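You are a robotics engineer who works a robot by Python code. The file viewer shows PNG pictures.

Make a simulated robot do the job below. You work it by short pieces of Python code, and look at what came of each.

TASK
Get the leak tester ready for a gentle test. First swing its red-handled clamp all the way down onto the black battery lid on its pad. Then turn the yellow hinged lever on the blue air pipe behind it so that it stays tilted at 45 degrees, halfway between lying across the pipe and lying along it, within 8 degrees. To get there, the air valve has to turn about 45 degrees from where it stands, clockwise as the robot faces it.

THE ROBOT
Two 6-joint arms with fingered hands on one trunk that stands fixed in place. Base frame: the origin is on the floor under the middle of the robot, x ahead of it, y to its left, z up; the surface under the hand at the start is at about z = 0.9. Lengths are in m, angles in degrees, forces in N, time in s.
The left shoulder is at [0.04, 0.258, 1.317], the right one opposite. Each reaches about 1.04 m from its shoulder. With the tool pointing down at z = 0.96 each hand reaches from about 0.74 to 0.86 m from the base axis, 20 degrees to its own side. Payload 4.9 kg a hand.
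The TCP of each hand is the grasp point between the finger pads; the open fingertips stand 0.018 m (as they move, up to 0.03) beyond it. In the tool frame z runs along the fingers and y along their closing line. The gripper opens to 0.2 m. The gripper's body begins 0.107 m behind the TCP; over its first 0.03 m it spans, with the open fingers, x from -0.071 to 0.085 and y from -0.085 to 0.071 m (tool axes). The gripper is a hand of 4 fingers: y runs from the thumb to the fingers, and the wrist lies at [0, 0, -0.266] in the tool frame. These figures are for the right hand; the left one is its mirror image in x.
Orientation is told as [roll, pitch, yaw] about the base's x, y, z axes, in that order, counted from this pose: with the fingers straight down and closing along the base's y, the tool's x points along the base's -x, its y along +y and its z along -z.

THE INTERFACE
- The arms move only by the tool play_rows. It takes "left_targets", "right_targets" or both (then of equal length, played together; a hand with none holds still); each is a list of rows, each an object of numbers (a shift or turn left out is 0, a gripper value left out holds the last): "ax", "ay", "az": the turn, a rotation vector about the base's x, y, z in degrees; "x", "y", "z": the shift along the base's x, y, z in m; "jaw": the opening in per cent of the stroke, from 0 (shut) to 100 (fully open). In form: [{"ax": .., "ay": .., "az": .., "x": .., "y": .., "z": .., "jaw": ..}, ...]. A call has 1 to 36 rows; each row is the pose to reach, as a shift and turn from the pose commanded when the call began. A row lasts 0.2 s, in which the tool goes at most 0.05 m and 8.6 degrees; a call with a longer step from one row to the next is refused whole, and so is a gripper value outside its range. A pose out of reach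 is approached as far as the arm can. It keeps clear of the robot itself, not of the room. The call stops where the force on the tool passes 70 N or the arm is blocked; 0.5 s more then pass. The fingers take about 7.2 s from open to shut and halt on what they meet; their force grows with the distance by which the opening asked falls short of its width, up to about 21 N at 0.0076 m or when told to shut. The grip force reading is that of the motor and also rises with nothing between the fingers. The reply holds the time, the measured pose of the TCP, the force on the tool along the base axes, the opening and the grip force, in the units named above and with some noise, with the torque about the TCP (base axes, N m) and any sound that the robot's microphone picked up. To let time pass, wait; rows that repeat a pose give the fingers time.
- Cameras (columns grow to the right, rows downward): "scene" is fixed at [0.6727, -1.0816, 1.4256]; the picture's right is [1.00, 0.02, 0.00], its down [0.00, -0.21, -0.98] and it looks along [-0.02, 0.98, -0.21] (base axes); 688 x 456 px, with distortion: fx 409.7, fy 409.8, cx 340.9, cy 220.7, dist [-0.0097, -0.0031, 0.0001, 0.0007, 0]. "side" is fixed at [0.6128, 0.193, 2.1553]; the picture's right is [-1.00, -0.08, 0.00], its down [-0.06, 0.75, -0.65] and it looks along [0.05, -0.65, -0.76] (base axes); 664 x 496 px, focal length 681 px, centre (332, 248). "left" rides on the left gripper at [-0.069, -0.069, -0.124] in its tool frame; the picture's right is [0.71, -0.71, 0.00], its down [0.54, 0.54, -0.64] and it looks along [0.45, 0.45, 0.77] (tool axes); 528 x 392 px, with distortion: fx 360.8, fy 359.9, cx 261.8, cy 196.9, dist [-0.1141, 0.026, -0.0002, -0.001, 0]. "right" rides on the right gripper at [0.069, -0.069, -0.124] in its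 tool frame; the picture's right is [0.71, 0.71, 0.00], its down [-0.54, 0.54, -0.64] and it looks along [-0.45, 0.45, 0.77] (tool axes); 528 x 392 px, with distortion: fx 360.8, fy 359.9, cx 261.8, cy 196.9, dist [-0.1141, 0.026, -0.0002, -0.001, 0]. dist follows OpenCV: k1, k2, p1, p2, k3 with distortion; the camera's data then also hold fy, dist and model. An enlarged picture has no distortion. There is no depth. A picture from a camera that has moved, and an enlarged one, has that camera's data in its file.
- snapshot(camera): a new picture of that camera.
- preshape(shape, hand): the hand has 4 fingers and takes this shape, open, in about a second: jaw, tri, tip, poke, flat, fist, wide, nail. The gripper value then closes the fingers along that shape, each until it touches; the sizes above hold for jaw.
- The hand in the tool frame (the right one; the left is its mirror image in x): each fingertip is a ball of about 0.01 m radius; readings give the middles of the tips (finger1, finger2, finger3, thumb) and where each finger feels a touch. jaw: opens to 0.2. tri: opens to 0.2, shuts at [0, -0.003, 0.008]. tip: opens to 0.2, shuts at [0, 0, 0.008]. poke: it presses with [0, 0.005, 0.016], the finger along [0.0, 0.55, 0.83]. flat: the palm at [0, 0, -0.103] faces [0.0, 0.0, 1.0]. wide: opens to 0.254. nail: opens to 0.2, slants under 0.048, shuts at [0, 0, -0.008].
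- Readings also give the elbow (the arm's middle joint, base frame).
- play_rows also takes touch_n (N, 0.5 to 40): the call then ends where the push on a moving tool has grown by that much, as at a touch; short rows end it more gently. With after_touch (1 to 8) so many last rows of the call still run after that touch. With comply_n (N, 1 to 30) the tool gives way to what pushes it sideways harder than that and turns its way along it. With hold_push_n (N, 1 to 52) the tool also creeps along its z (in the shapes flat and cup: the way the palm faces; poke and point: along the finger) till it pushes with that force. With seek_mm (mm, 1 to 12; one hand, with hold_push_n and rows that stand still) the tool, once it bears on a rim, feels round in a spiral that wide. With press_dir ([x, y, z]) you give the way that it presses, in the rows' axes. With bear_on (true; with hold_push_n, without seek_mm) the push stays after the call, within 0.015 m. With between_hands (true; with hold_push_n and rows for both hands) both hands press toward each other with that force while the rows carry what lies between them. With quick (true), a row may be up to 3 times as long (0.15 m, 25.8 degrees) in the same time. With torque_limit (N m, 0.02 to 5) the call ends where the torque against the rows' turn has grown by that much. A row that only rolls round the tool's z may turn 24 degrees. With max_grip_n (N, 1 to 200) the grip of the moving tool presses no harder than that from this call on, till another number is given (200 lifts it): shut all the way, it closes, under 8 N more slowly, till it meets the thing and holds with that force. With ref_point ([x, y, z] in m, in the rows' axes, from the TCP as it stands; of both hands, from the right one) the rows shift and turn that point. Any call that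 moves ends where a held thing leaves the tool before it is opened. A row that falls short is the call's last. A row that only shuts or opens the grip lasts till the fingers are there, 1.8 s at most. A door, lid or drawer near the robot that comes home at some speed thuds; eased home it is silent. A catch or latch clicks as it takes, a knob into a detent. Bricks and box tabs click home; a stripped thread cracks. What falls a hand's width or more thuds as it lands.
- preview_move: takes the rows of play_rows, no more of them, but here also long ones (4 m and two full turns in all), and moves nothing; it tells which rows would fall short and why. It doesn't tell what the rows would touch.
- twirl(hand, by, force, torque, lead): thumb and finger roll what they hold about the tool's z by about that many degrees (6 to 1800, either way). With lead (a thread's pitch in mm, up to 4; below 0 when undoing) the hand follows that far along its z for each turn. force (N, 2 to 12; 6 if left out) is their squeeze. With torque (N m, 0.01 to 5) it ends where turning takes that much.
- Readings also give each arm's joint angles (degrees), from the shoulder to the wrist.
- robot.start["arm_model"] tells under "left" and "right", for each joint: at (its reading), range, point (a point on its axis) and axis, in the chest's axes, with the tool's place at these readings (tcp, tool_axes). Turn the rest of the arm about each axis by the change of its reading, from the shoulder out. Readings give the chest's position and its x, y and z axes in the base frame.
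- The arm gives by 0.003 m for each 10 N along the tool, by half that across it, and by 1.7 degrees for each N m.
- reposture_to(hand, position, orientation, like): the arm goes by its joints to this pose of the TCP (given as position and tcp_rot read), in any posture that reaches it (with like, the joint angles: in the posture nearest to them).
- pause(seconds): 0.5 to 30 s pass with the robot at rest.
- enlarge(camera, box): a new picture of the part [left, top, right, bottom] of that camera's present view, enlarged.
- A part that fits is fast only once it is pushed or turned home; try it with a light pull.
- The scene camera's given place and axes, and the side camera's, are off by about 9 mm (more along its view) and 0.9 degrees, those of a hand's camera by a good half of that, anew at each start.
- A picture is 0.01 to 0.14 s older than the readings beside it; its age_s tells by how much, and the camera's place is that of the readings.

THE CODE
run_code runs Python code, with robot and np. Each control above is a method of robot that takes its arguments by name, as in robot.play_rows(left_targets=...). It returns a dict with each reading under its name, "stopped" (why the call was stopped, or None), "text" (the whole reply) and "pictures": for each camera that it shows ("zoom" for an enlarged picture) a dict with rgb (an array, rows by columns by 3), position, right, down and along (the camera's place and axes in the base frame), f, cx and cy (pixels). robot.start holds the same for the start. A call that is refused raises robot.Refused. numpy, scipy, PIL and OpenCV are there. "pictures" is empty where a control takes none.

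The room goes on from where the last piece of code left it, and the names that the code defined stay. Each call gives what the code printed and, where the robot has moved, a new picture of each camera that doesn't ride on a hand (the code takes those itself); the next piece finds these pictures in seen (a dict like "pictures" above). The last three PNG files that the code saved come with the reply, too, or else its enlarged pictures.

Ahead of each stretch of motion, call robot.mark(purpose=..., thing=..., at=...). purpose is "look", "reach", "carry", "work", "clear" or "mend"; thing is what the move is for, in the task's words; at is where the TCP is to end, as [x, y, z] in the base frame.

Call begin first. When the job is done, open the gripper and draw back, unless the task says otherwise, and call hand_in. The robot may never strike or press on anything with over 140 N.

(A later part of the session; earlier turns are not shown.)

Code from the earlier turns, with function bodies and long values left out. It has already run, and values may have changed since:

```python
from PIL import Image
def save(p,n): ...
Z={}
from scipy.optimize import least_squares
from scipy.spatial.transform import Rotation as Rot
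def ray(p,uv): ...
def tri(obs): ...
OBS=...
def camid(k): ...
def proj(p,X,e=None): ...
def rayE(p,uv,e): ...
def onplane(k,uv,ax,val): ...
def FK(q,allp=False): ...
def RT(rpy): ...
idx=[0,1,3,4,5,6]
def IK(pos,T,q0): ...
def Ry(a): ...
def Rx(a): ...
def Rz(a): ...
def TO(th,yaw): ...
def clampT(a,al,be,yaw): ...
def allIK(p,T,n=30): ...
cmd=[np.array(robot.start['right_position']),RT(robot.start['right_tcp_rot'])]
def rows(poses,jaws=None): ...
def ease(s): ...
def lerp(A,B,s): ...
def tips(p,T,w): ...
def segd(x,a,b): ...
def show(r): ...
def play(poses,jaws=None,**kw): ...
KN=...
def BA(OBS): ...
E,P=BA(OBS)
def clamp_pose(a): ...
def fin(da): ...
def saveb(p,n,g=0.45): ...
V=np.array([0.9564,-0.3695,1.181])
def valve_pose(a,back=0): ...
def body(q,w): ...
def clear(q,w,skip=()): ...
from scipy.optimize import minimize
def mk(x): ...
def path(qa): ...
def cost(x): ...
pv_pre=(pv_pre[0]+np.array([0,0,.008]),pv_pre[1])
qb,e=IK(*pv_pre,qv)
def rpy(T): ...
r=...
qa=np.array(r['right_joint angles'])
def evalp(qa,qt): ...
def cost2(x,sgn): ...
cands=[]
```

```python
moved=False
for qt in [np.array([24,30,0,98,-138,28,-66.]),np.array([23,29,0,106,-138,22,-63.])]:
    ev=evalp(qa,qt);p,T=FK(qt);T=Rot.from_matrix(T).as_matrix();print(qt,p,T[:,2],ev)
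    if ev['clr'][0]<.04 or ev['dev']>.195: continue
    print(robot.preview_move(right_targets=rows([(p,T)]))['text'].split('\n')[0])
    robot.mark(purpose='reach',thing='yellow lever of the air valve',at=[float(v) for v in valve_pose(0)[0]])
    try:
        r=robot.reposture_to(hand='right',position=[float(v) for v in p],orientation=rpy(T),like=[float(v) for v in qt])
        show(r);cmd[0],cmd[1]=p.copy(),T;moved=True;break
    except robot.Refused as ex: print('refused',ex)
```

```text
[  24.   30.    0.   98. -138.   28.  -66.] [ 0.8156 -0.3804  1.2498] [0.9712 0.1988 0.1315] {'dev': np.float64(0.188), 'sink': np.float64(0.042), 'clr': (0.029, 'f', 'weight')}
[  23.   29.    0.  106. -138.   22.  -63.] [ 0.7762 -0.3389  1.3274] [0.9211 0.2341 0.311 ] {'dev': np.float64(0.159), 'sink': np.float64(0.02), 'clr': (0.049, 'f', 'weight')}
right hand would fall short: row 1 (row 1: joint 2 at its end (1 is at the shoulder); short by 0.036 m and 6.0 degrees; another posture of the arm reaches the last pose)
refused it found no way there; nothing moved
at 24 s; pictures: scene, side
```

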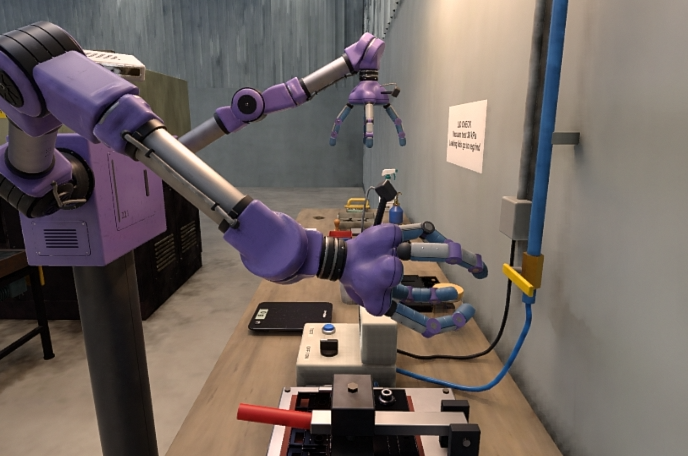

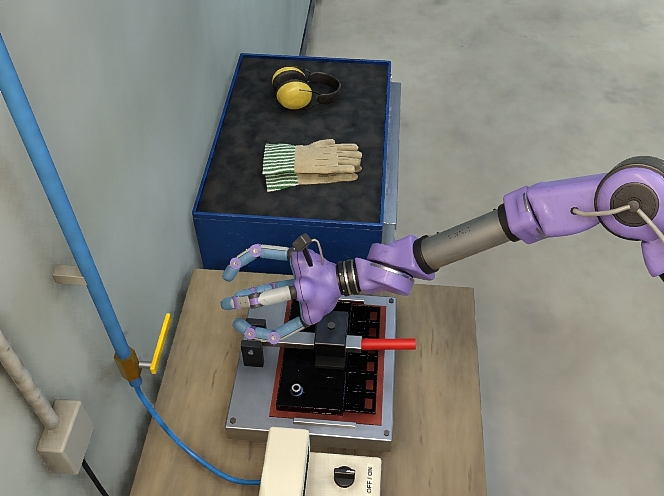

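```python
def wristq(T,q124,seed):
    def f(x): return Rot.from_matrix(FK(np.r_[q124[0],q124[1],0,q124[2],x])[1]@T.T).as_rotvec()
    S=least_squares(f,seed);return np.r_[q124[0],q124[1],0,q124[2],S.x]
for nm,Tm_ in [('left',Rz(30)@TO(80,135)),('right',Rz(-12)@TO(80,135)),('down',Rz(8)@TO(62,135)),('up',Rz(8)@TO(105,135))]:
    print(nm);qq=qa.copy();m=np.array([3,90,100.])
    for u in np.linspace(0,1,13)[1:]:
        if u<=.5: T=lerp(cmd,(cmd[0],Tm_),2*u)[1];a=qa[[0,1,3]]+(m-qa[[0,1,3]])*2*u
        else: T=lerp((cmd[0],Tm_),pv_pre,2*u-1)[1];a=m+(qb[[0,1,3]]-m)*(2*u-1)
        qq=wristq(T,a,qq[4:])
        if round(u*12)%2==0: print('   ',qq.round(0),FK(qq)[0])
```

```text
left
    [-28. 124.   0.  91. -94. -25.   1.] [ 0.7752 -0.5221  1.2567]
    [ -12.  107.    0.   95. -151.  -20.   39.] [ 0.7253 -0.5099  1.2774]
    [   3.   90.    0.  100. -206.  -28.   84.] [ 0.6964 -0.4636  1.293 ]
    [  14.   69.    0.   95. -246.  -37.  111.] [ 0.7333 -0.5096  1.2481]
    [  26.   49.    0.   89. -277.  -46.  126.] [ 0.7981 -0.5036  1.2093]
    [  37.   28.    0.   84. -307.  -52.  138.] [ 0.8757 -0.4419  1.2064]
right
    [-28. 124.   0.  91. -56. -19. -36.] [ 0.7847 -0.5849  1.2562]
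    [ -12.  107.    0.   95.    4.  -12. -115.] [ 0.7446 -0.6347  1.2768]
    [   3.   90.    0.  100.   39.  -29. -157.] [ 0.7258 -0.6488  1.2929]
    [  14.   69.    0.   95.   57.  -33. -195.] [ 0.7509 -0.6348  1.2481]
    [  26.   49.    0.   89.   61.  -43. -215.] [ 0.8058 -0.5668  1.2093]
    [  37.   28.    0.   84.   53.  -52. -222.] [ 0.8757 -0.4419  1.2064]
down
    [-28. 124.   0.  91. -89. -14.  -7.] [ 0.775  -0.5555  1.2296]
    [ -12.  107.    0.   95. -235.  -11.  120.] [ 0.727  -0.5761  1.224 ]
    [   3.   90.    0.  100. -264.  -36.  148.] [ 0.7021 -0.5617  1.2144]
    [  14.   69.    0.   95. -274.  -45.  142.] [ 0.7344 -0.5763  1.1949]
    [  26.   49.    0.   89. -288.  -51.  139.] [ 0.7973 -0.5374  1.1824]
    [  37.   28.    0.   84. -307.  -52.  138.] [ 0.8757 -0.4419  1.2064]
up
    [-28. 124.   0.  91. -67. -30. -21.] [ 0.7873 -0.5542  1.2947]
    [-12. 107.   0.  95. -77. -23. -31.] [ 0.7467 -0.5739  1.354 ]
    [  3.  90.   0. 100. -77. -14. -51.] [ 0.724  -0.5587  1.4078]
    [ 14.  69.   0.  95. -97.  12. -63.] [ 0.7533 -0.5739  1.3249]
    [  26.   49.    0.   89. -125.   34.  -67.] [ 0.8088 -0.536   1.2475]
    [  37.   28.    0.   84. -155.   52.  -70.] [ 0.8757 -0.442   1.2063]
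at 24 s; pictures: none, as the robot has not moved
```

```python
import time
def FKn(q): p,T=FK(q);return p,Rot.from_matrix(T).as_matrix()
def crossing(q1c,slide,eps,n1=10,n2=3,n3=10,q5=-60,q6=40,q7=-85,q4=98):
    qc=np.array([q1c,90,0,q4,q5,q6,q7*1.]);qd=qc+np.array([slide,0,0,0,0,0,0])
    ps=[]
    for u in np.linspace(0,1,n1+1)[1:]:
        p,T=FKn(qa+(qc-qa)*u);ps.append((p-np.array([eps*u,0,0]),T))
    if slide:
        for u in np.linspace(0,1,n2+1)[1:]:
            p,T=FKn(qc+(qd-qc)*u);ps.append((p-np.array([eps,0,0]),T))
    for u in np.linspace(0,1,n3+1)[1:]:
        p,T=FKn(qd+(qb-qd)*u);ps.append((p-np.array([eps*(1-u),0,0]),T))
    return ps
t0=time.time()
for slide in [0,-6,6]:
    for eps in [-.002,0,.002,.004,.008]:
        ps=crossing(5-min(slide,0),slide,eps)
        print(slide,eps,len(ps),robot.preview_move(right_targets=rows(ps))['text'].split('\n')[0])
print(time.time()-t0)
```

```text
0 -0.002 20 right hand would fall short: row 15, 16, 17, 18, 19, 20 (row 15: joint 6 at its end (1 is at the shoulder); short by 0.016 m and 2.0 degrees; another posture of the arm reaches the last pose)
0 0 20 every row is in reach
0 0.002 20 every row is in reach
0 0.004 20 right hand would fall short: row 9, 10 (row 9: the arm can't take that pose from this posture; short by 0.012 m and 2.0 degrees; another posture of the arm reaches the last pose)
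0 0.008 20 right hand would fall short: row 9, 10, 11 (row 9: the arm can't take that pose from this posture; short by 0.036 m and 7.0 degrees; another posture of the arm reaches the last pose)
-6 -0.002 23 right hand would fall short: row 18, 19, 20, 21, 22, 23 (row 18: joint 6 at its end (1 is at the shoulder); short by 0.016 m and 2.0 degrees; another posture of the arm reaches the last pose)
-6 0 23 every row is in reach
-6 0.002 23 every row is in reach
-6 0.004 23 right hand would fall short: row 9, 10, 11, 12, 13 (row 9: the arm can't take that pose from this posture; short by 0.013 m and 2.0 degrees; another posture of the arm reaches the last pose)
-6 0.008 23 right hand would fall short: row 9, 10, 11, 12, 13, 14 (row 9: the arm can't take that pose from this posture; short by 0.038 m and 7.0 degrees; another posture of the arm reaches the last pose)
6 -0.002 23 right hand would fall short: row 18, 19, 20, 21, 22, 23 (row 18: joint 6 at its end (1 is at the shoulder); short by 0.017 m and 2.0 degrees; another posture of the arm reaches the last pose)
6 0 23 every row is in reach
6 0.002 23 right hand would fall short: row 13 (row 13: the arm can't take that pose from this posture; short by 0.023 m and 2.0 degrees; another posture of the arm reaches the last pose)
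6 0.004 23 right hand would fall short: row 9, 10, 11, 12, 13 (row 9: the arm can't take that pose from this posture; short by 0.012 m and 2.0 degrees; another posture of the arm reaches the last pose)
6 0.008 23 right hand would fall short: row 9, 10, 11, 12, 13, 14 (row 9: the arm can't take that pose from this posture; short by 0.036 m and 7.0 degrees; another posture of the arm reaches the last pose)
3.722395181655884
at 24 s; pictures: scene, side
```

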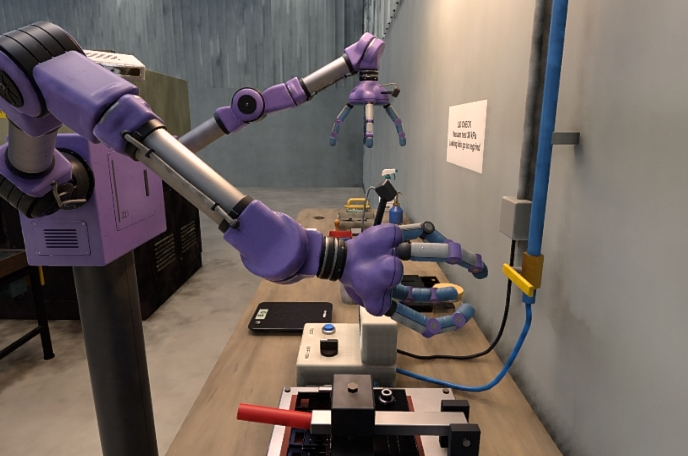

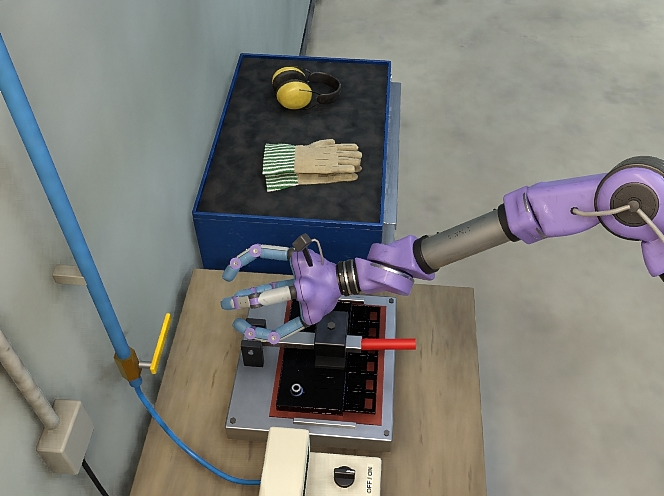

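```python
def steps(ps):
    last=cmd;o=[]
    for p,T in ps: o.append((np.linalg.norm(p-last[0]),np.degrees(Rot.from_matrix(T@last[1].T).magnitude())));last=(p,T)
    return np.max(o,axis=0)
vp=[valve_pose(0),valve_pose(25),valve_pose(52),valve_pose(50,.07)]
for q1c,slide in [(5,0),(8,-3),(10,-5)]:
    for eps in [-.0005,0,.0005,.001,.0015,.002,.0025]:
        ps=crossing(q1c,slide,eps,n1=11,n2=2,n3=11)
        print(q1c,slide,eps,steps(ps),robot.preview_move(right_targets=rows(ps+vp))['text'].split('\n')[0][:110])
ps=crossing(8,-3,.001,n1=11,n2=2,n3=11)
for p,T in ps: print(p,T[:,2].round(2))
qc=np.array([8,90,0,98,-60,40,-85.]);qd=qc.copy();qd[0]=5
print(evalp(qa,qc),evalp(qd,qb))
```

```text
5 0 -0.0005 [0.0423 6.8121] right hand would fall short: row 16, 17, 18, 19, 20, 21, 22, 23, 24, 25, 26 (row 16: joint 6 at its end (1 is 
5 0 0 [0.0423 6.8121] every row is in reach
5 0 0.0005 [0.0424 6.8121] every row is in reach
5 0 0.001 [0.0424 6.8121] every row is in reach
5 0 0.0015 [0.0424 6.8121] every row is in reach
5 0 0.002 [0.0424 6.8121] every row is in reach
5 0 0.0025 [0.0424 6.8121] right hand would fall short: row 11 (row 11: the arm can't take that pose from this posture; short by 0.019 m 
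8 -3 -0.0005 [0.0434 6.8811] right hand would fall short: row 18, 19, 20, 21, 22, 23, 24, 25, 26, 27, 28 (row 18: joint 6 at its end (1 is 
8 -3 0 [0.0434 6.8811] every row is in reach
8 -3 0.0005 [0.0434 6.8811] every row is in reach
8 -3 0.001 [0.0434 6.8811] every row is in reach
8 -3 0.0015 [0.0434 6.8811] every row is in reach
8 -3 0.002 [0.0435 6.8811] every row is in reach
8 -3 0.0025 [0.0435 6.8811] right hand would fall short: row 11, 12, 13 (row 11: the arm can't take that pose from this posture; short by 
10 -5 -0.0005 [0.0443 6.9327] every row is in reach
10 -5 0 [0.0443 6.9327] every row is in reach
10 -5 0.0005 [0.0443 6.9327] every row is in reach
10 -5 0.001 [0.0443 6.9327] every row is in reach
10 -5 0.0015 [0.0443 6.9327] every row is in reach
10 -5 0.002 [0.0443 6.9327] right hand would fall short: row 12 (row 12: the arm can't take that pose from this posture; short by 0.019 m 
10 -5 0.0025 [0.0443 6.9327] right hand would fall short: row 11, 12, 13 (row 11: the arm can't take that pose from this posture; short by 
[ 0.822  -0.534   1.2219] [ 0.97  0.08 -0.25]
[ 0.8058 -0.564   1.2334] [ 0.96  0.03 -0.27]
[ 0.7887 -0.5857  1.2407] [ 0.95  0.01 -0.3 ]
[ 0.7718 -0.5988  1.2449] [ 0.95  0.   -0.33]
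[ 0.7561 -0.6033  1.2473] [ 0.94  0.02 -0.35]
[ 0.7418 -0.5995  1.2491] [ 0.93  0.06 -0.37]
[ 0.7291 -0.588   1.2518] [ 0.91  0.12 -0.39]
[ 0.7177 -0.5694  1.2565] [ 0.9   0.19 -0.39]
[ 0.7069 -0.5447  1.2643] [ 0.88  0.28 -0.38]
[ 0.6959 -0.515   1.2758] [ 0.86  0.38 -0.36]
[ 0.6836 -0.4815  1.2914] [ 0.82  0.48 -0.32]
[ 0.6827 -0.4815  1.2745] [ 0.81  0.48 -0.34]
[ 0.6814 -0.4815  1.2577] [ 0.8   0.48 -0.36]
[ 0.6917 -0.4967  1.2514] [ 0.83  0.45 -0.34]
[ 0.7038 -0.5089  1.2438] [ 0.85  0.41 -0.32]
[ 0.718  -0.5178  1.2354] [ 0.88  0.38 -0.29]
[ 0.734  -0.5231  1.2267] [ 0.9   0.34 -0.28]
[ 0.7517 -0.5245  1.2182] [ 0.92  0.31 -0.26]
[ 0.7709 -0.5217  1.2107] [ 0.93  0.27 -0.25]
[ 0.7912 -0.5146  1.2046] [ 0.94  0.23 -0.23]
[ 0.8124 -0.503   1.2006] [ 0.95  0.2  -0.23]
[ 0.8339 -0.487   1.1992] [ 0.96  0.17 -0.22]
[ 0.8551 -0.4666  1.2009] [ 0.97  0.13 -0.21]
[ 0.8757 -0.442   1.2063] [ 0.97  0.1  -0.21]
{'dev': np.float64(0.114), 'sink': np.float64(0.0), 'clr': (0.098, 'f', 'weight')} {'dev': np.float64(0.062), 'sink': np.float64(0.007), 'clr': (0.06, 'f', 'lever')}
at 24 s; pictures: scene, side
```

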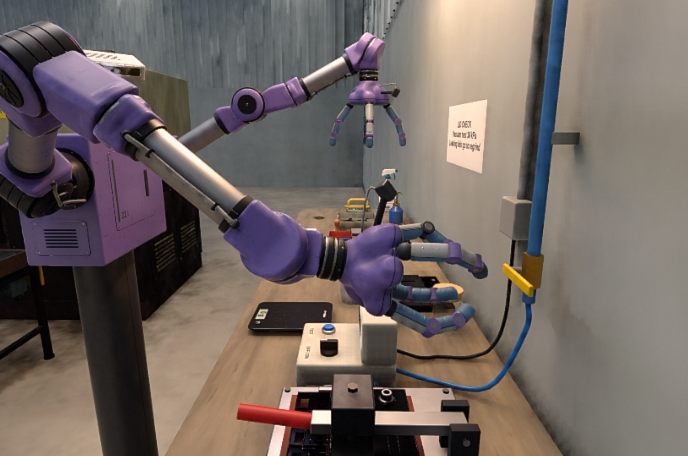

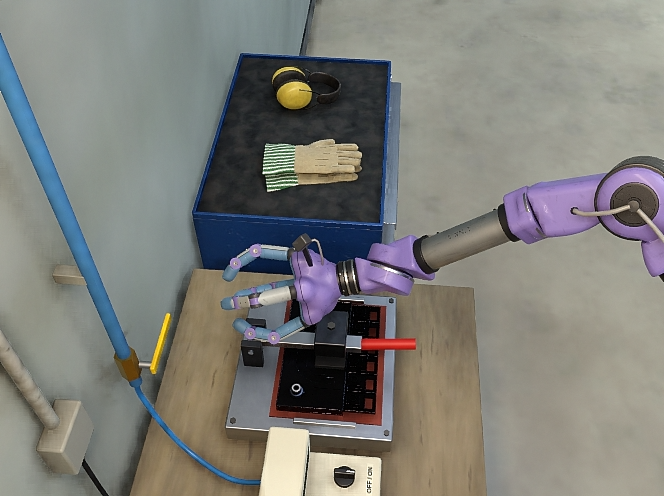

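```python
ps=crossing(9,-4,.001,n1=11,n2=2,n3=11)
assert 'every row is in reach' in robot.preview_move(right_targets=rows(ps+vp))['text']
robot.mark(purpose='mend',thing='arm posture, to reach the yellow lever of the air valve',at=[float(v) for v in ps[14][0]])
r=play(ps[:15])
if r['stopped'] is None and r['right_joint angles'][1]<86 and 'every row is in reach' in robot.preview_move(right_targets=rows(ps[15:]+vp))['text']:
    robot.mark(purpose='reach',thing='yellow lever of the air valve',at=[float(v) for v in valve_pose(0)[0]])
    r=play(ps[15:],[36]*len(ps[15:]))
    print(cmd[0],rpy(cmd[1]))
    Z['r12']=robot.enlarge(camera='right',box=[0,0,528,392])['pictures']['zoom'];save(Z['r12'],'r12.png')
    Z['s12']=robot.enlarge(camera='scene',box=[420,215,570,315])['pictures']['zoom'];save(Z['s12'],'s12.png')
    Z['d12']=robot.enlarge(camera='side',box=[100,280,260,400])['pictures']['zoom'];save(Z['d12'],'d12.png')
    for n in ['ltip','lroot']: print(n,proj(Z['r12'],P[n],E[2]),proj(Z['r11'],P[n],E[2]))
    pm,Tm=np.array(r['right_position']),RT(r['right_tcp_rot'])
    ft=[pm+Tm@np.array(t) for t in r['right_fingertips']]
    for X in ft: print(X,proj(Z['r12'],X,E[2]),proj(Z['s12'],X,E[0]),proj(Z['d12'],X,E[1]))
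```

```text
stopped None t 27.6
   t: 27.6
   right_position: [0.702, -0.5078, 1.2446]
   right_tcp_rot: [-67.5, 34.2, 129.2]
   right_force: [-0.3, 0.6, 0.1]
   right_ft_torque: [-0.01, -0.01, -0.02]
   right_width: 0.0639
   right_grip_force: 0.0
   right_shape: jaw
   right_fingertips: [[0.0424, -0.0001, 0.0075], [0.0, 0.042, 0.0078], [-0.0417, -0.0007, 0.0077], [-0.0002, -0.0397, 0.008]]
   right_joint angles: [10.5, 79.2, 0.0, 95.6, -76.2, 42.0, -82.9]
   right_elbow: [0.0855, -0.6236, 1.2544]
   right joints allow a turn about the tool's z of: [250.0, -90.0]
stopped None t 30.1
   t: 30.1
   right_position: [0.8752, -0.4403, 1.206]
   right_tcp_rot: [-73.1, 43.7, 107.9]
   right_force: [0.4, 1.0, 0.3]
   right_ft_torque: [0.0, -0.01, -0.01]
   right_width: 0.0713
   right_grip_force: 0.0
   right_shape: jaw
   right_fingertips: [[0.0461, 0.0, 0.0072], [0.0001, 0.0466, 0.0073], [-0.0451, 0.0001, 0.0082], [0.0001, -0.0452, 0.0081]]
   right_joint angles: [37.2, 28.2, 0.0, 84.3, -154.7, 52.6, -69.9]
   right_elbow: [0.2642, -0.4355, 1.0756]
   right joints allow a turn about the tool's z of: [240.0, -100.0]
[ 0.8757 -0.442   1.2063] [-73.26920245279523, 43.76124390702153, 107.74513356977886]
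ltip [316.2167 115.6874] [247.3436  73.5352]
lroot [153.8829 106.1352] [106.8919  65.1625]
[ 0.8924 -0.4713  1.2363] [340.2602 124.1524] [333.8493 197.0728] [420.859   76.8839]
[ 0.8789 -0.4731  1.1723] [322.3382 231.5758] [279.7499 377.2594] [475.2663 166.3444]
[ 0.8731 -0.4085  1.173 ] [205.2845 229.1288] [210.6085 305.4474] [457.294  296.5836]
[ 0.8864 -0.4071  1.2356] [189.1893 124.1528] [257.703  144.6381] [401.4192 210.7316]
at 30 s; pictures: scene, side, r12.png, s12.png, d12.png
```

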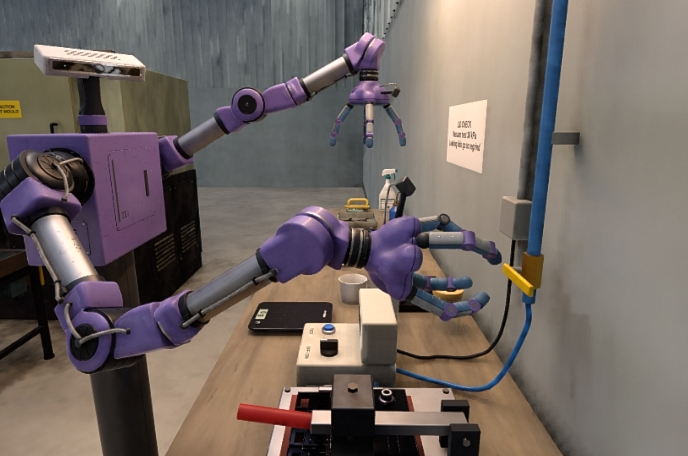

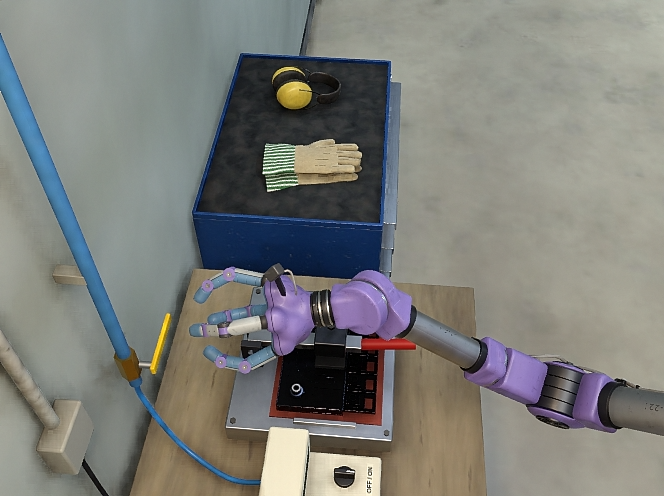

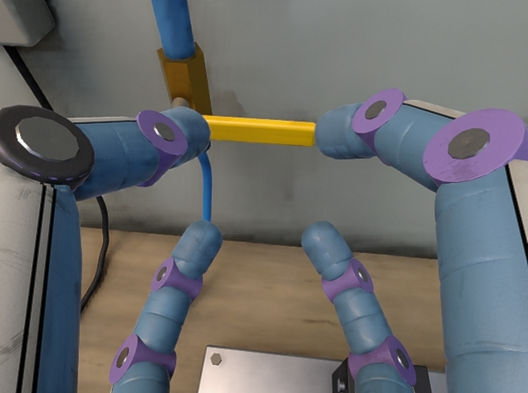

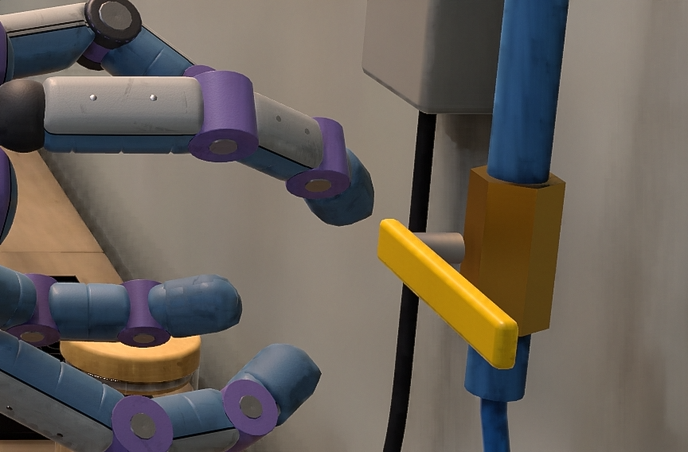

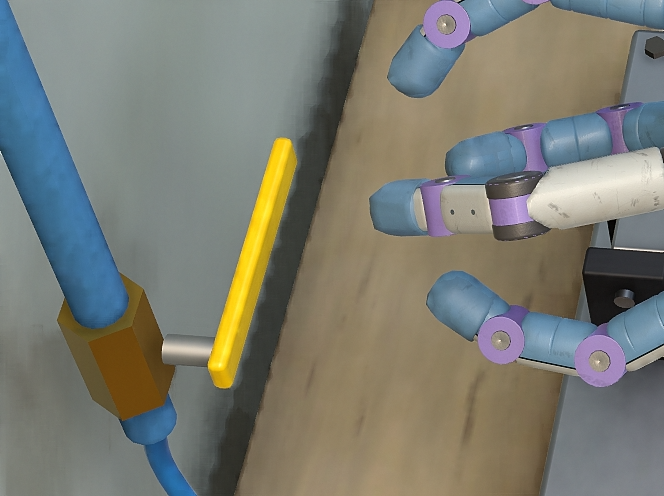

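```python
KN+=[(ft[0],[('s12',(338,192)),('d12',(418,70)),('r12',(341,131))]),(ft[1],[('s12',(283,377)),('d12',(473,163)),('r12',(323,240))]),
     (ft[2],[('s12',(211,305)),('d12',(456,299)),('r12',(203,238))]),(ft[3],[('d12',(399,208)),('r12',(186,131))])]
OBS['ltip']+=[('r11',(248,82)),('s12',(503,321)),('d12',(283,141))];OBS['lroot']+=[('r11',(111,74)),('s12',(388,221)),('d12',(220,369))]
E,P=BA(OBS);print(P['ltip'],P['lroot'])
st=onplane('d12',(165,349),2,P['lroot'][2]-.0085);print('stem',st)
Vn=np.array([(P['ltip'][0]+P['lroot'][0])/2,st[1],(P['ltip'][2]+P['lroot'][2])/2-.0085]);print(Vn)
assert np.linalg.norm(Vn-V)<.004
V=Vn
g=valve_pose(0,-0.001)
N=8
ps=[]
for i in range(N):
    s=ease((i+1)/N);p,T=lerp(cmd,g,s);ps.append((p,T))
r=play(ps+[g],[36-10*(i+1)/N for i in range(N)]+[13])
print(cmd[0])
def views(n):
    Z[f'r{n}']=robot.enlarge(camera='right',box=[0,0,528,392])['pictures']['zoom'];save(Z[f'r{n}'],f'r{n}.png')
    Z[f's{n}']=robot.enlarge(camera='scene',box=[430,240,580,340])['pictures']['zoom'];save(Z[f's{n}'],f's{n}.png')
    Z[f'd{n}']=robot.enlarge(camera='side',box=[100,280,260,400])['pictures']['zoom'];save(Z[f'd{n}'],f'd{n}.png')
def tipsnow(r):
    pm,Tm=np.array(r['right_position']),RT(r['right_tcp_rot'])
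    return np.array([pm+Tm@np.array(t) for t in r['right_fingertips']])
views(13);print(tipsnow(r))
```

```text
cost 38.96862555097717
[ 0.9551 -0.4676  1.188 ] [ 0.9549 -0.3585  1.1867]
stem [ 0.9813 -0.3698  1.1782]
[ 0.955  -0.3698  1.1789]
stopped None t 33.1
   t: 33.1
   right_position: [0.9503, -0.4332, 1.1799]
   right_tcp_rot: [-73.3, 43.7, 107.7]
   right_force: [5.2, 0.7, 2.4]
   right_ft_torque: [0.13, -0.12, 0.01]
   right_width: 0.0337
   right_grip_force: 20.6
   right_shape: jaw
   right_fingertips: [[0.0203, -0.0039, 0.0037], [-0.0031, 0.0206, 0.0052], [-0.02, 0.003, 0.0058], [-0.0005, -0.0227, 0.0065]]
   right_touch: [[0.0146, 0.0024, 0.0064], [0.0015, 0.0162, 0.0043], [-0.0147, -0.002, 0.0046], [-0.0058, -0.0175, 0.0075]]
   right_joint angles: [47.8, 20.7, 0.0, 64.4, -151.5, 44.8, -80.0]
   right_elbow: [0.3216, -0.3891, 1.1072]
   right joints allow a turn about the tool's z of: [250.0, -90.0]
[ 0.9482 -0.4345  1.1803]
[[ 0.9586 -0.444   1.1959]
 [ 0.9532 -0.4453  1.1624]
 [ 0.9513 -0.421   1.1628]
 [ 0.9582 -0.4159  1.1939]]
at 33 s; pictures: scene, side, r13.png, s13.png, d13.png
```

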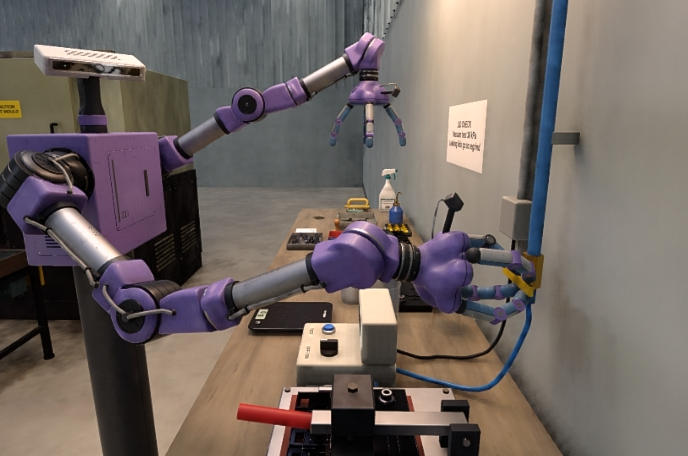

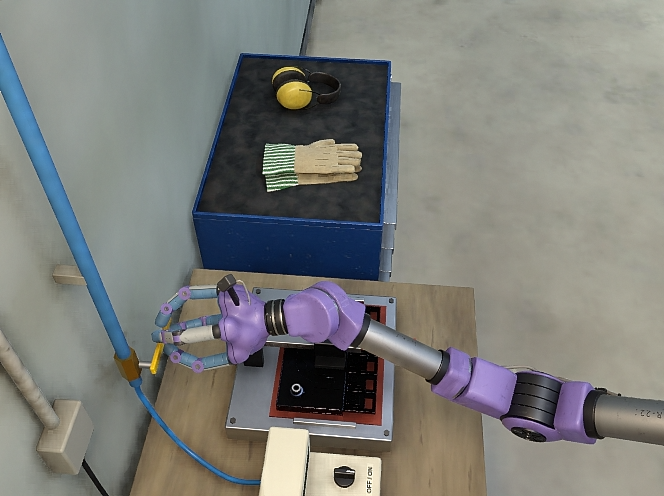

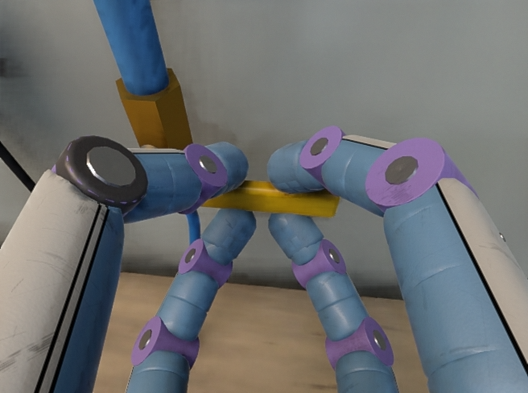

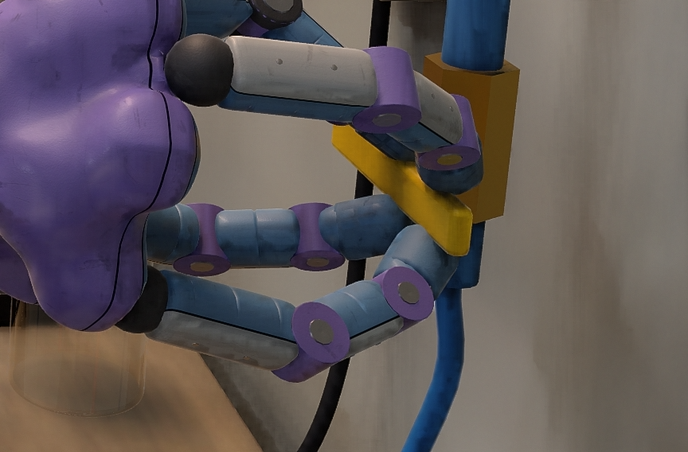

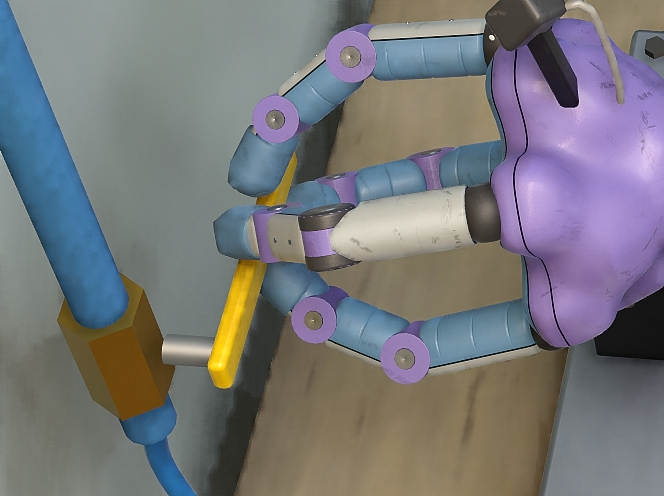

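```python
def vturn(a): p,T=valve_pose(a,-0.001);return p+np.array([0.0015*min(1,a/10),0,0]),T
N=16
ps=[vturn(46*ease((i+1)/N)) for i in range(N)]
qq=np.array(r['right_joint angles']);cl=[]
for p,T in ps[3::4]:
    qq,e=IK(p,T,qq);cl.append(clear(qq,.06,('lever','pipe')))
print(cl);assert min(cl)[0]>.02
assert 'every row is in reach' in robot.preview_move(right_targets=rows(ps))['text']
robot.mark(purpose='work',thing='yellow lever of the air valve',at=[float(v) for v in ps[-1][0]])
r=play(ps);print(cmd[0],rpy(cmd[1]))
views(14);tp=tipsnow(r);print(tp);c=tp.mean(0)-V;print('angle by tips',np.degrees(np.arctan2(-c[2],-c[1])))
for a in [35,40,45,50]:
    X=V+Rx(a)@np.array([0,-.098,.0085]);print(a,proj(Z['s14'],X,E[0]),proj(Z['d14'],X,E[1]),proj(Z['r14'],X,E[2]))
```

```text
[(0.057, 'f', 'wall'), (0.057, 'f', 'wall'), (0.033, 'wrist', 'weight'), (0.021, 'wrist', 'weight')]
stopped None t 36.8
   t: 36.8
   right_position: [0.9501, -0.4163, 1.1352]
   right_tcp_rot: [-86.0, -0.4, 102.4]
   right_force: [3.3, -1.5, 2.5]
   right_ft_torque: [-0.06, -0.15, -0.13]
   right_width: 0.0342
   right_grip_force: 21.4
   right_shape: jaw
   right_fingertips: [[0.0203, -0.0039, 0.0037], [-0.0012, 0.0196, 0.0051], [-0.0193, 0.0016, 0.0046], [0.0004, -0.022, 0.0059]]
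   right_touch: [[0.0152, 0.0018, 0.0063], [0.0013, 0.0153, 0.004], [-0.0157, -0.0018, 0.0051], [-0.0039, -0.0184, 0.0068]]
   right_joint angles: [44.1, 20.7, 0.0, 58.4, -119.5, 34.0, -60.2]
   right_elbow: [0.3053, -0.3891, 1.0886]
   right joints allow a turn about the tool's z of: [230.0, -110.0]
[ 0.9497 -0.4158  1.1333] [-85.93509236459575, -0.8219637473336496, 102.71759886205155]
[[ 0.9583 -0.4353  1.1387]
 [ 0.9534 -0.4142  1.1153]
 [ 0.9503 -0.3965  1.1334]
 [ 0.9575 -0.4152  1.1567]]
angle by tips 43.2609644037885
35 [427.5107 350.1583] [301.864  242.6494] [336.7516 162.6815]
40 [420.2262 362.8401] [302.1622 260.8887] [337.7039 176.3402]
45 [412.5014 373.4142] [301.9479 279.7138] [336.9131 188.9019]
50 [404.4236 381.8409] [301.2247 299.0132] [334.6031 200.3822]
at 37 s; pictures: scene, side, r14.png, s14.png, d14.png
```

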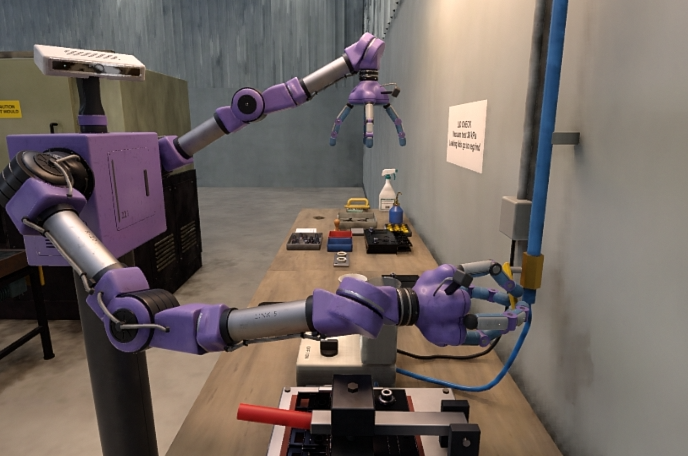

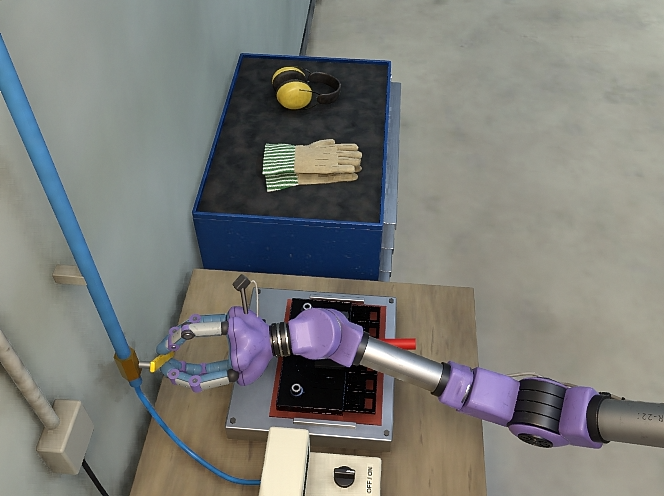

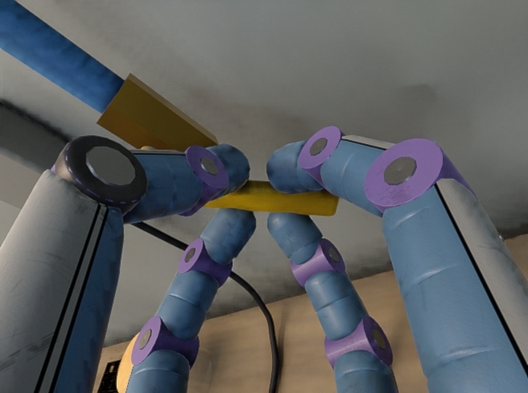

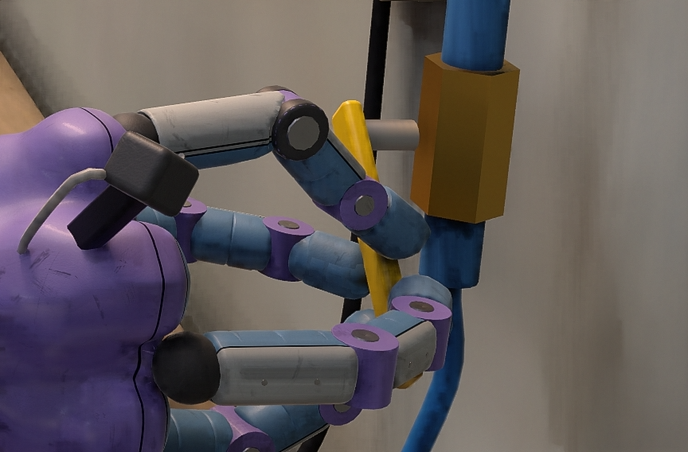

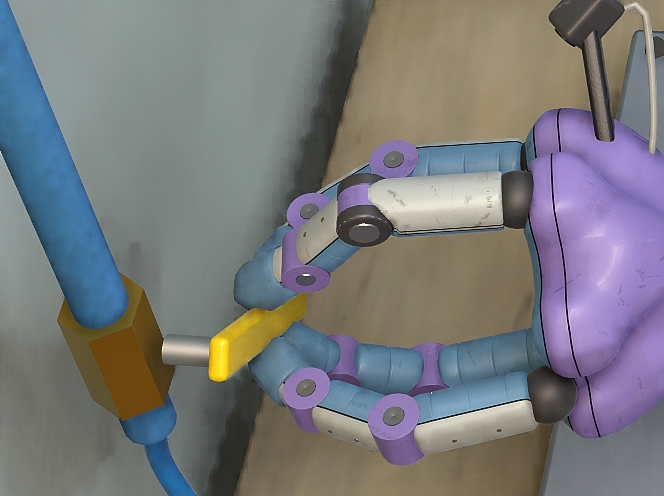

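```python
c0=(cmd[0].copy(),cmd[1].copy())
ps=[c0]
N=9
for i in range(N):
    s=ease((i+1)/N);ps.append((c0[0]+np.array([-0.12*s,-0.01*s,0.08*s**2.2]),c0[1]))
qq=np.array(r['right_joint angles']);cl=[]
for p,T in ps[1:]:
    qq,e=IK(p,T,qq);cl.append(clear(qq,.07,('lever','pipe')))
print(cl,qq.round(0));assert min(cl)[0]>.015
assert 'every row is in reach' in robot.preview_move(right_targets=rows(ps))['text']
robot.mark(purpose='clear',thing='yellow lever of the air valve',at=[float(v) for v in ps[-1][0]])
r=play(ps,[30]+[30+14*(i+1)/N for i in range(N)])
views(15)
from PIL import ImageDraw
for k in ['s15','d15','r15']:
    im=Image.open(k+'.png');d=ImageDraw.Draw(im)
    for a,col in [(37,'red'),(45,'lime'),(53,'cyan')]:
        pts=[tuple(proj(Z[k],V+Rx(a)@np.array([dx,-.0995,dz]),E[camid(k)])) for dx,dz in [(-.004,.0085),(.004,.0085),(.004,-.0085),(-.004,-.0085),(-.004,.0085)]]
        d.line(pts,fill=col,width=1)
    im.save(k+'.png')
```

```text
[(0.021, 'wrist', 'weight'), (0.022, 'wrist', 'weight'), (0.024, 'wrist', 'weight'), (0.031, 'wrist', 'weight'), (0.045, 'wrist', 'weight'), (0.064, 'f', 'weight'), (0.072, 'f', 'weight'), (0.082, 'f', 'weight'), (0.087, 'f', 'weight')] [  28.   35.    0.   92. -134.   41.  -27.]
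stopped None t 40.3
   t: 40.3
   right_position: [0.8294, -0.425, 1.2135]
   right_tcp_rot: [-86.0, -0.9, 102.6]
   right_force: [0.4, 1.3, 0.5]
   right_ft_torque: [-0.01, 0.01, -0.04]
   right_width: 0.0875
   right_grip_force: 0.1
   right_shape: jaw
   right_fingertips: [[0.0545, 0.0006, 0.0078], [0.0004, 0.0538, 0.0077], [-0.0529, -0.0005, 0.0079], [0.0002, -0.0544, 0.0082]]
   right_joint angles: [27.6, 35.0, 0.0, 92.0, -135.0, 40.6, -27.0]
   right_elbow: [0.2105, -0.4721, 1.0628]
   right joints allow a turn about the tool's z of: [200.0, -140.0]
at 40 s; pictures: scene, side, s15.png, d15.png, r15.png
```

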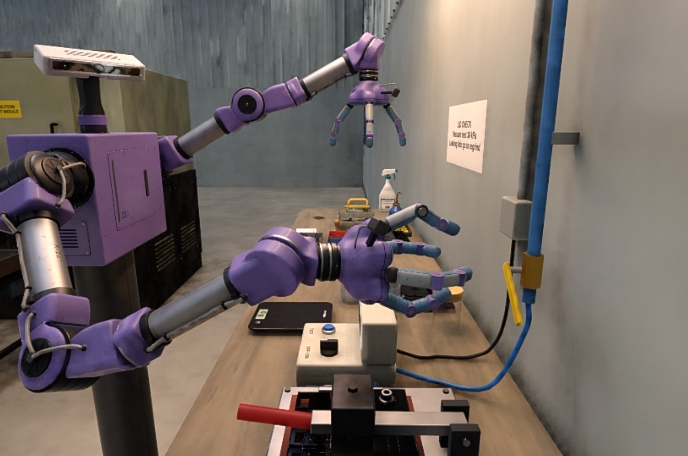

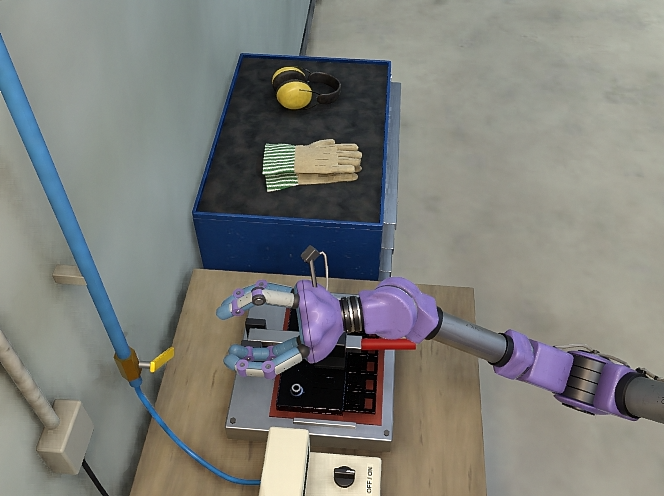

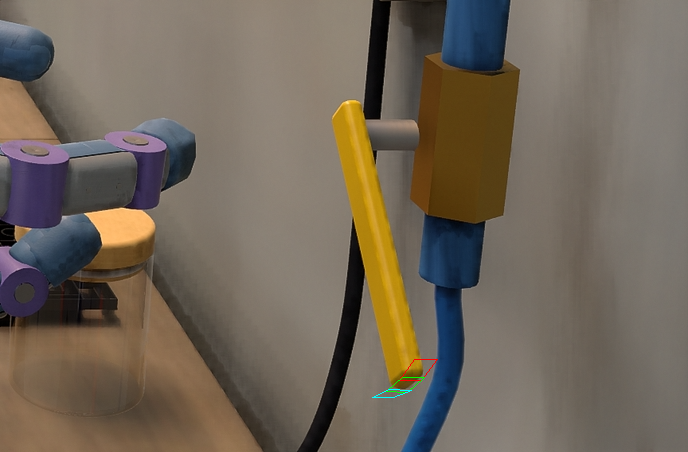

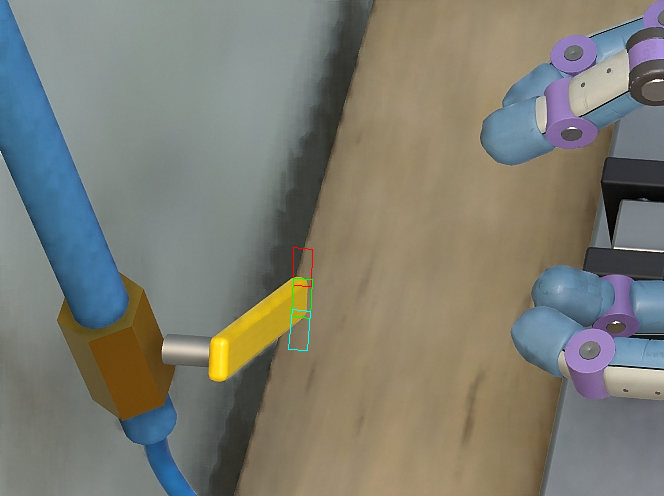

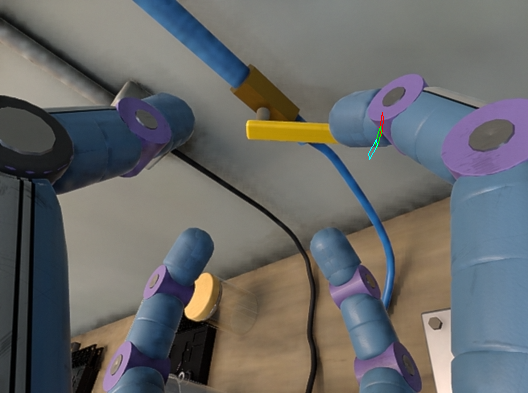

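```python
robot.pause(seconds=2)
views(16)
def ycen(p):
    a=p['rgb'].astype(int);m=(a[...,0]>190)&(a[...,1]>150)&(a[...,2]<70);ys,xs=np.nonzero(m);return xs.mean().round(1),ys.mean().round(1),ys.min(),len(xs)
print(ycen(Z['d15']),ycen(Z['d16']))
X=onplane('d16',(301,279),0,V[0])-V;print('lever angle',np.degrees(np.arctan2(-X[2],-X[1]))+np.degrees(np.arctan2(.0085,.0985)))
Z['s17']=robot.enlarge(camera='scene',box=[260,306,490,456])['pictures']['zoom'];save(Z['s17'],'s17.png')
```

```text
(np.float64(253.2), np.float64(329.8), np.int64(278), 3768) (np.float64(253.2), np.float64(329.8), np.int64(278), 3771)
lever angle 44.521281860306516
at 42 s; pictures: scene, side, s16.png, d16.png, s17.png
```

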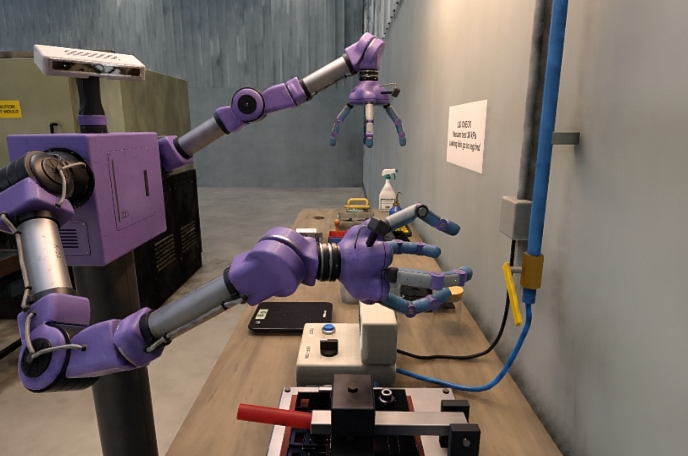

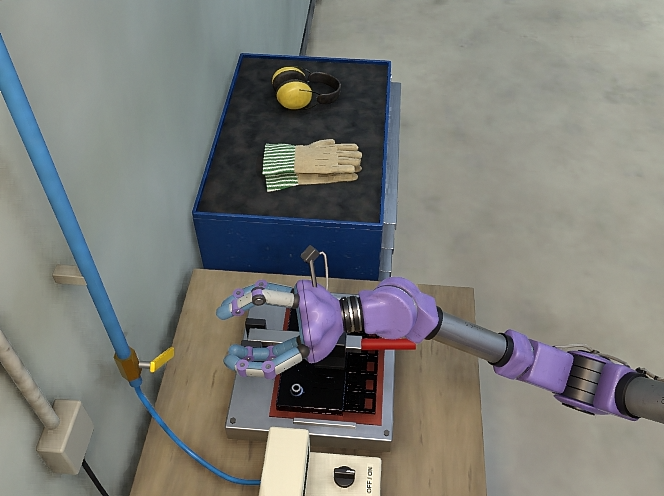

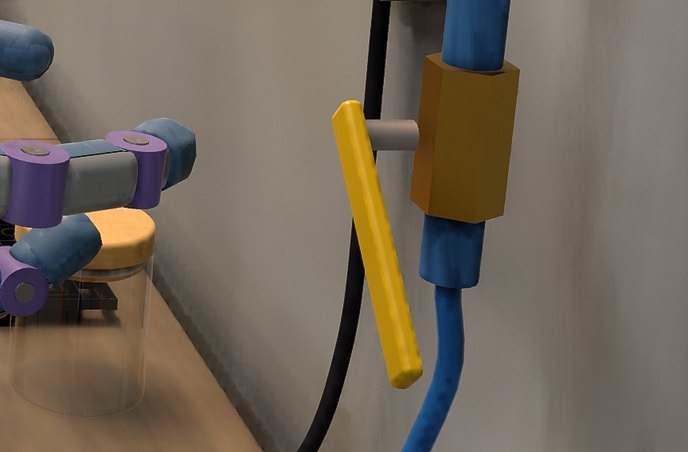

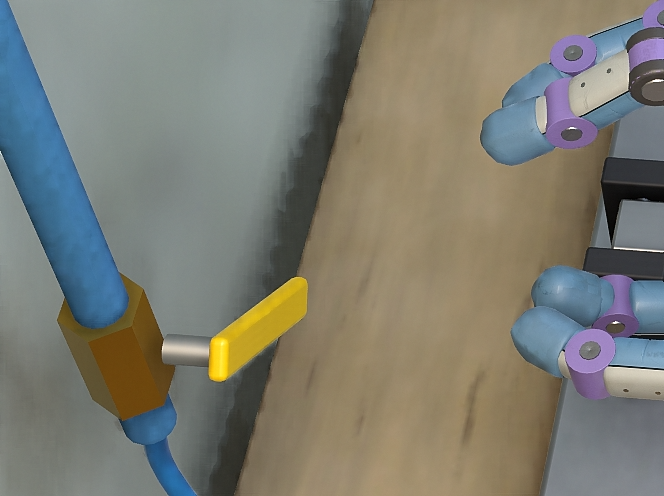

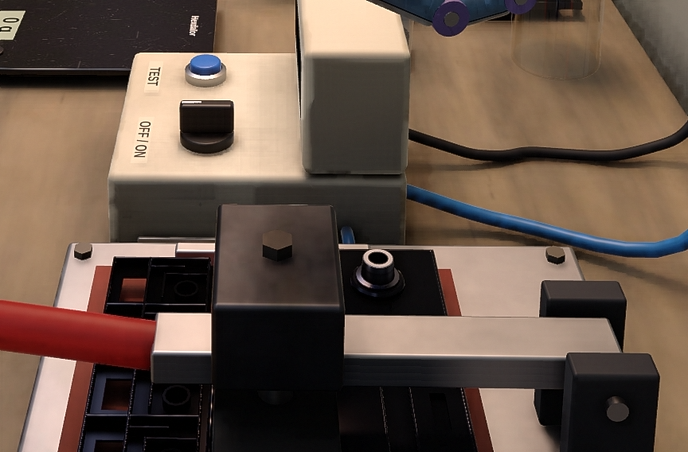

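Request:
hand_in()

```text
Handed in.
```

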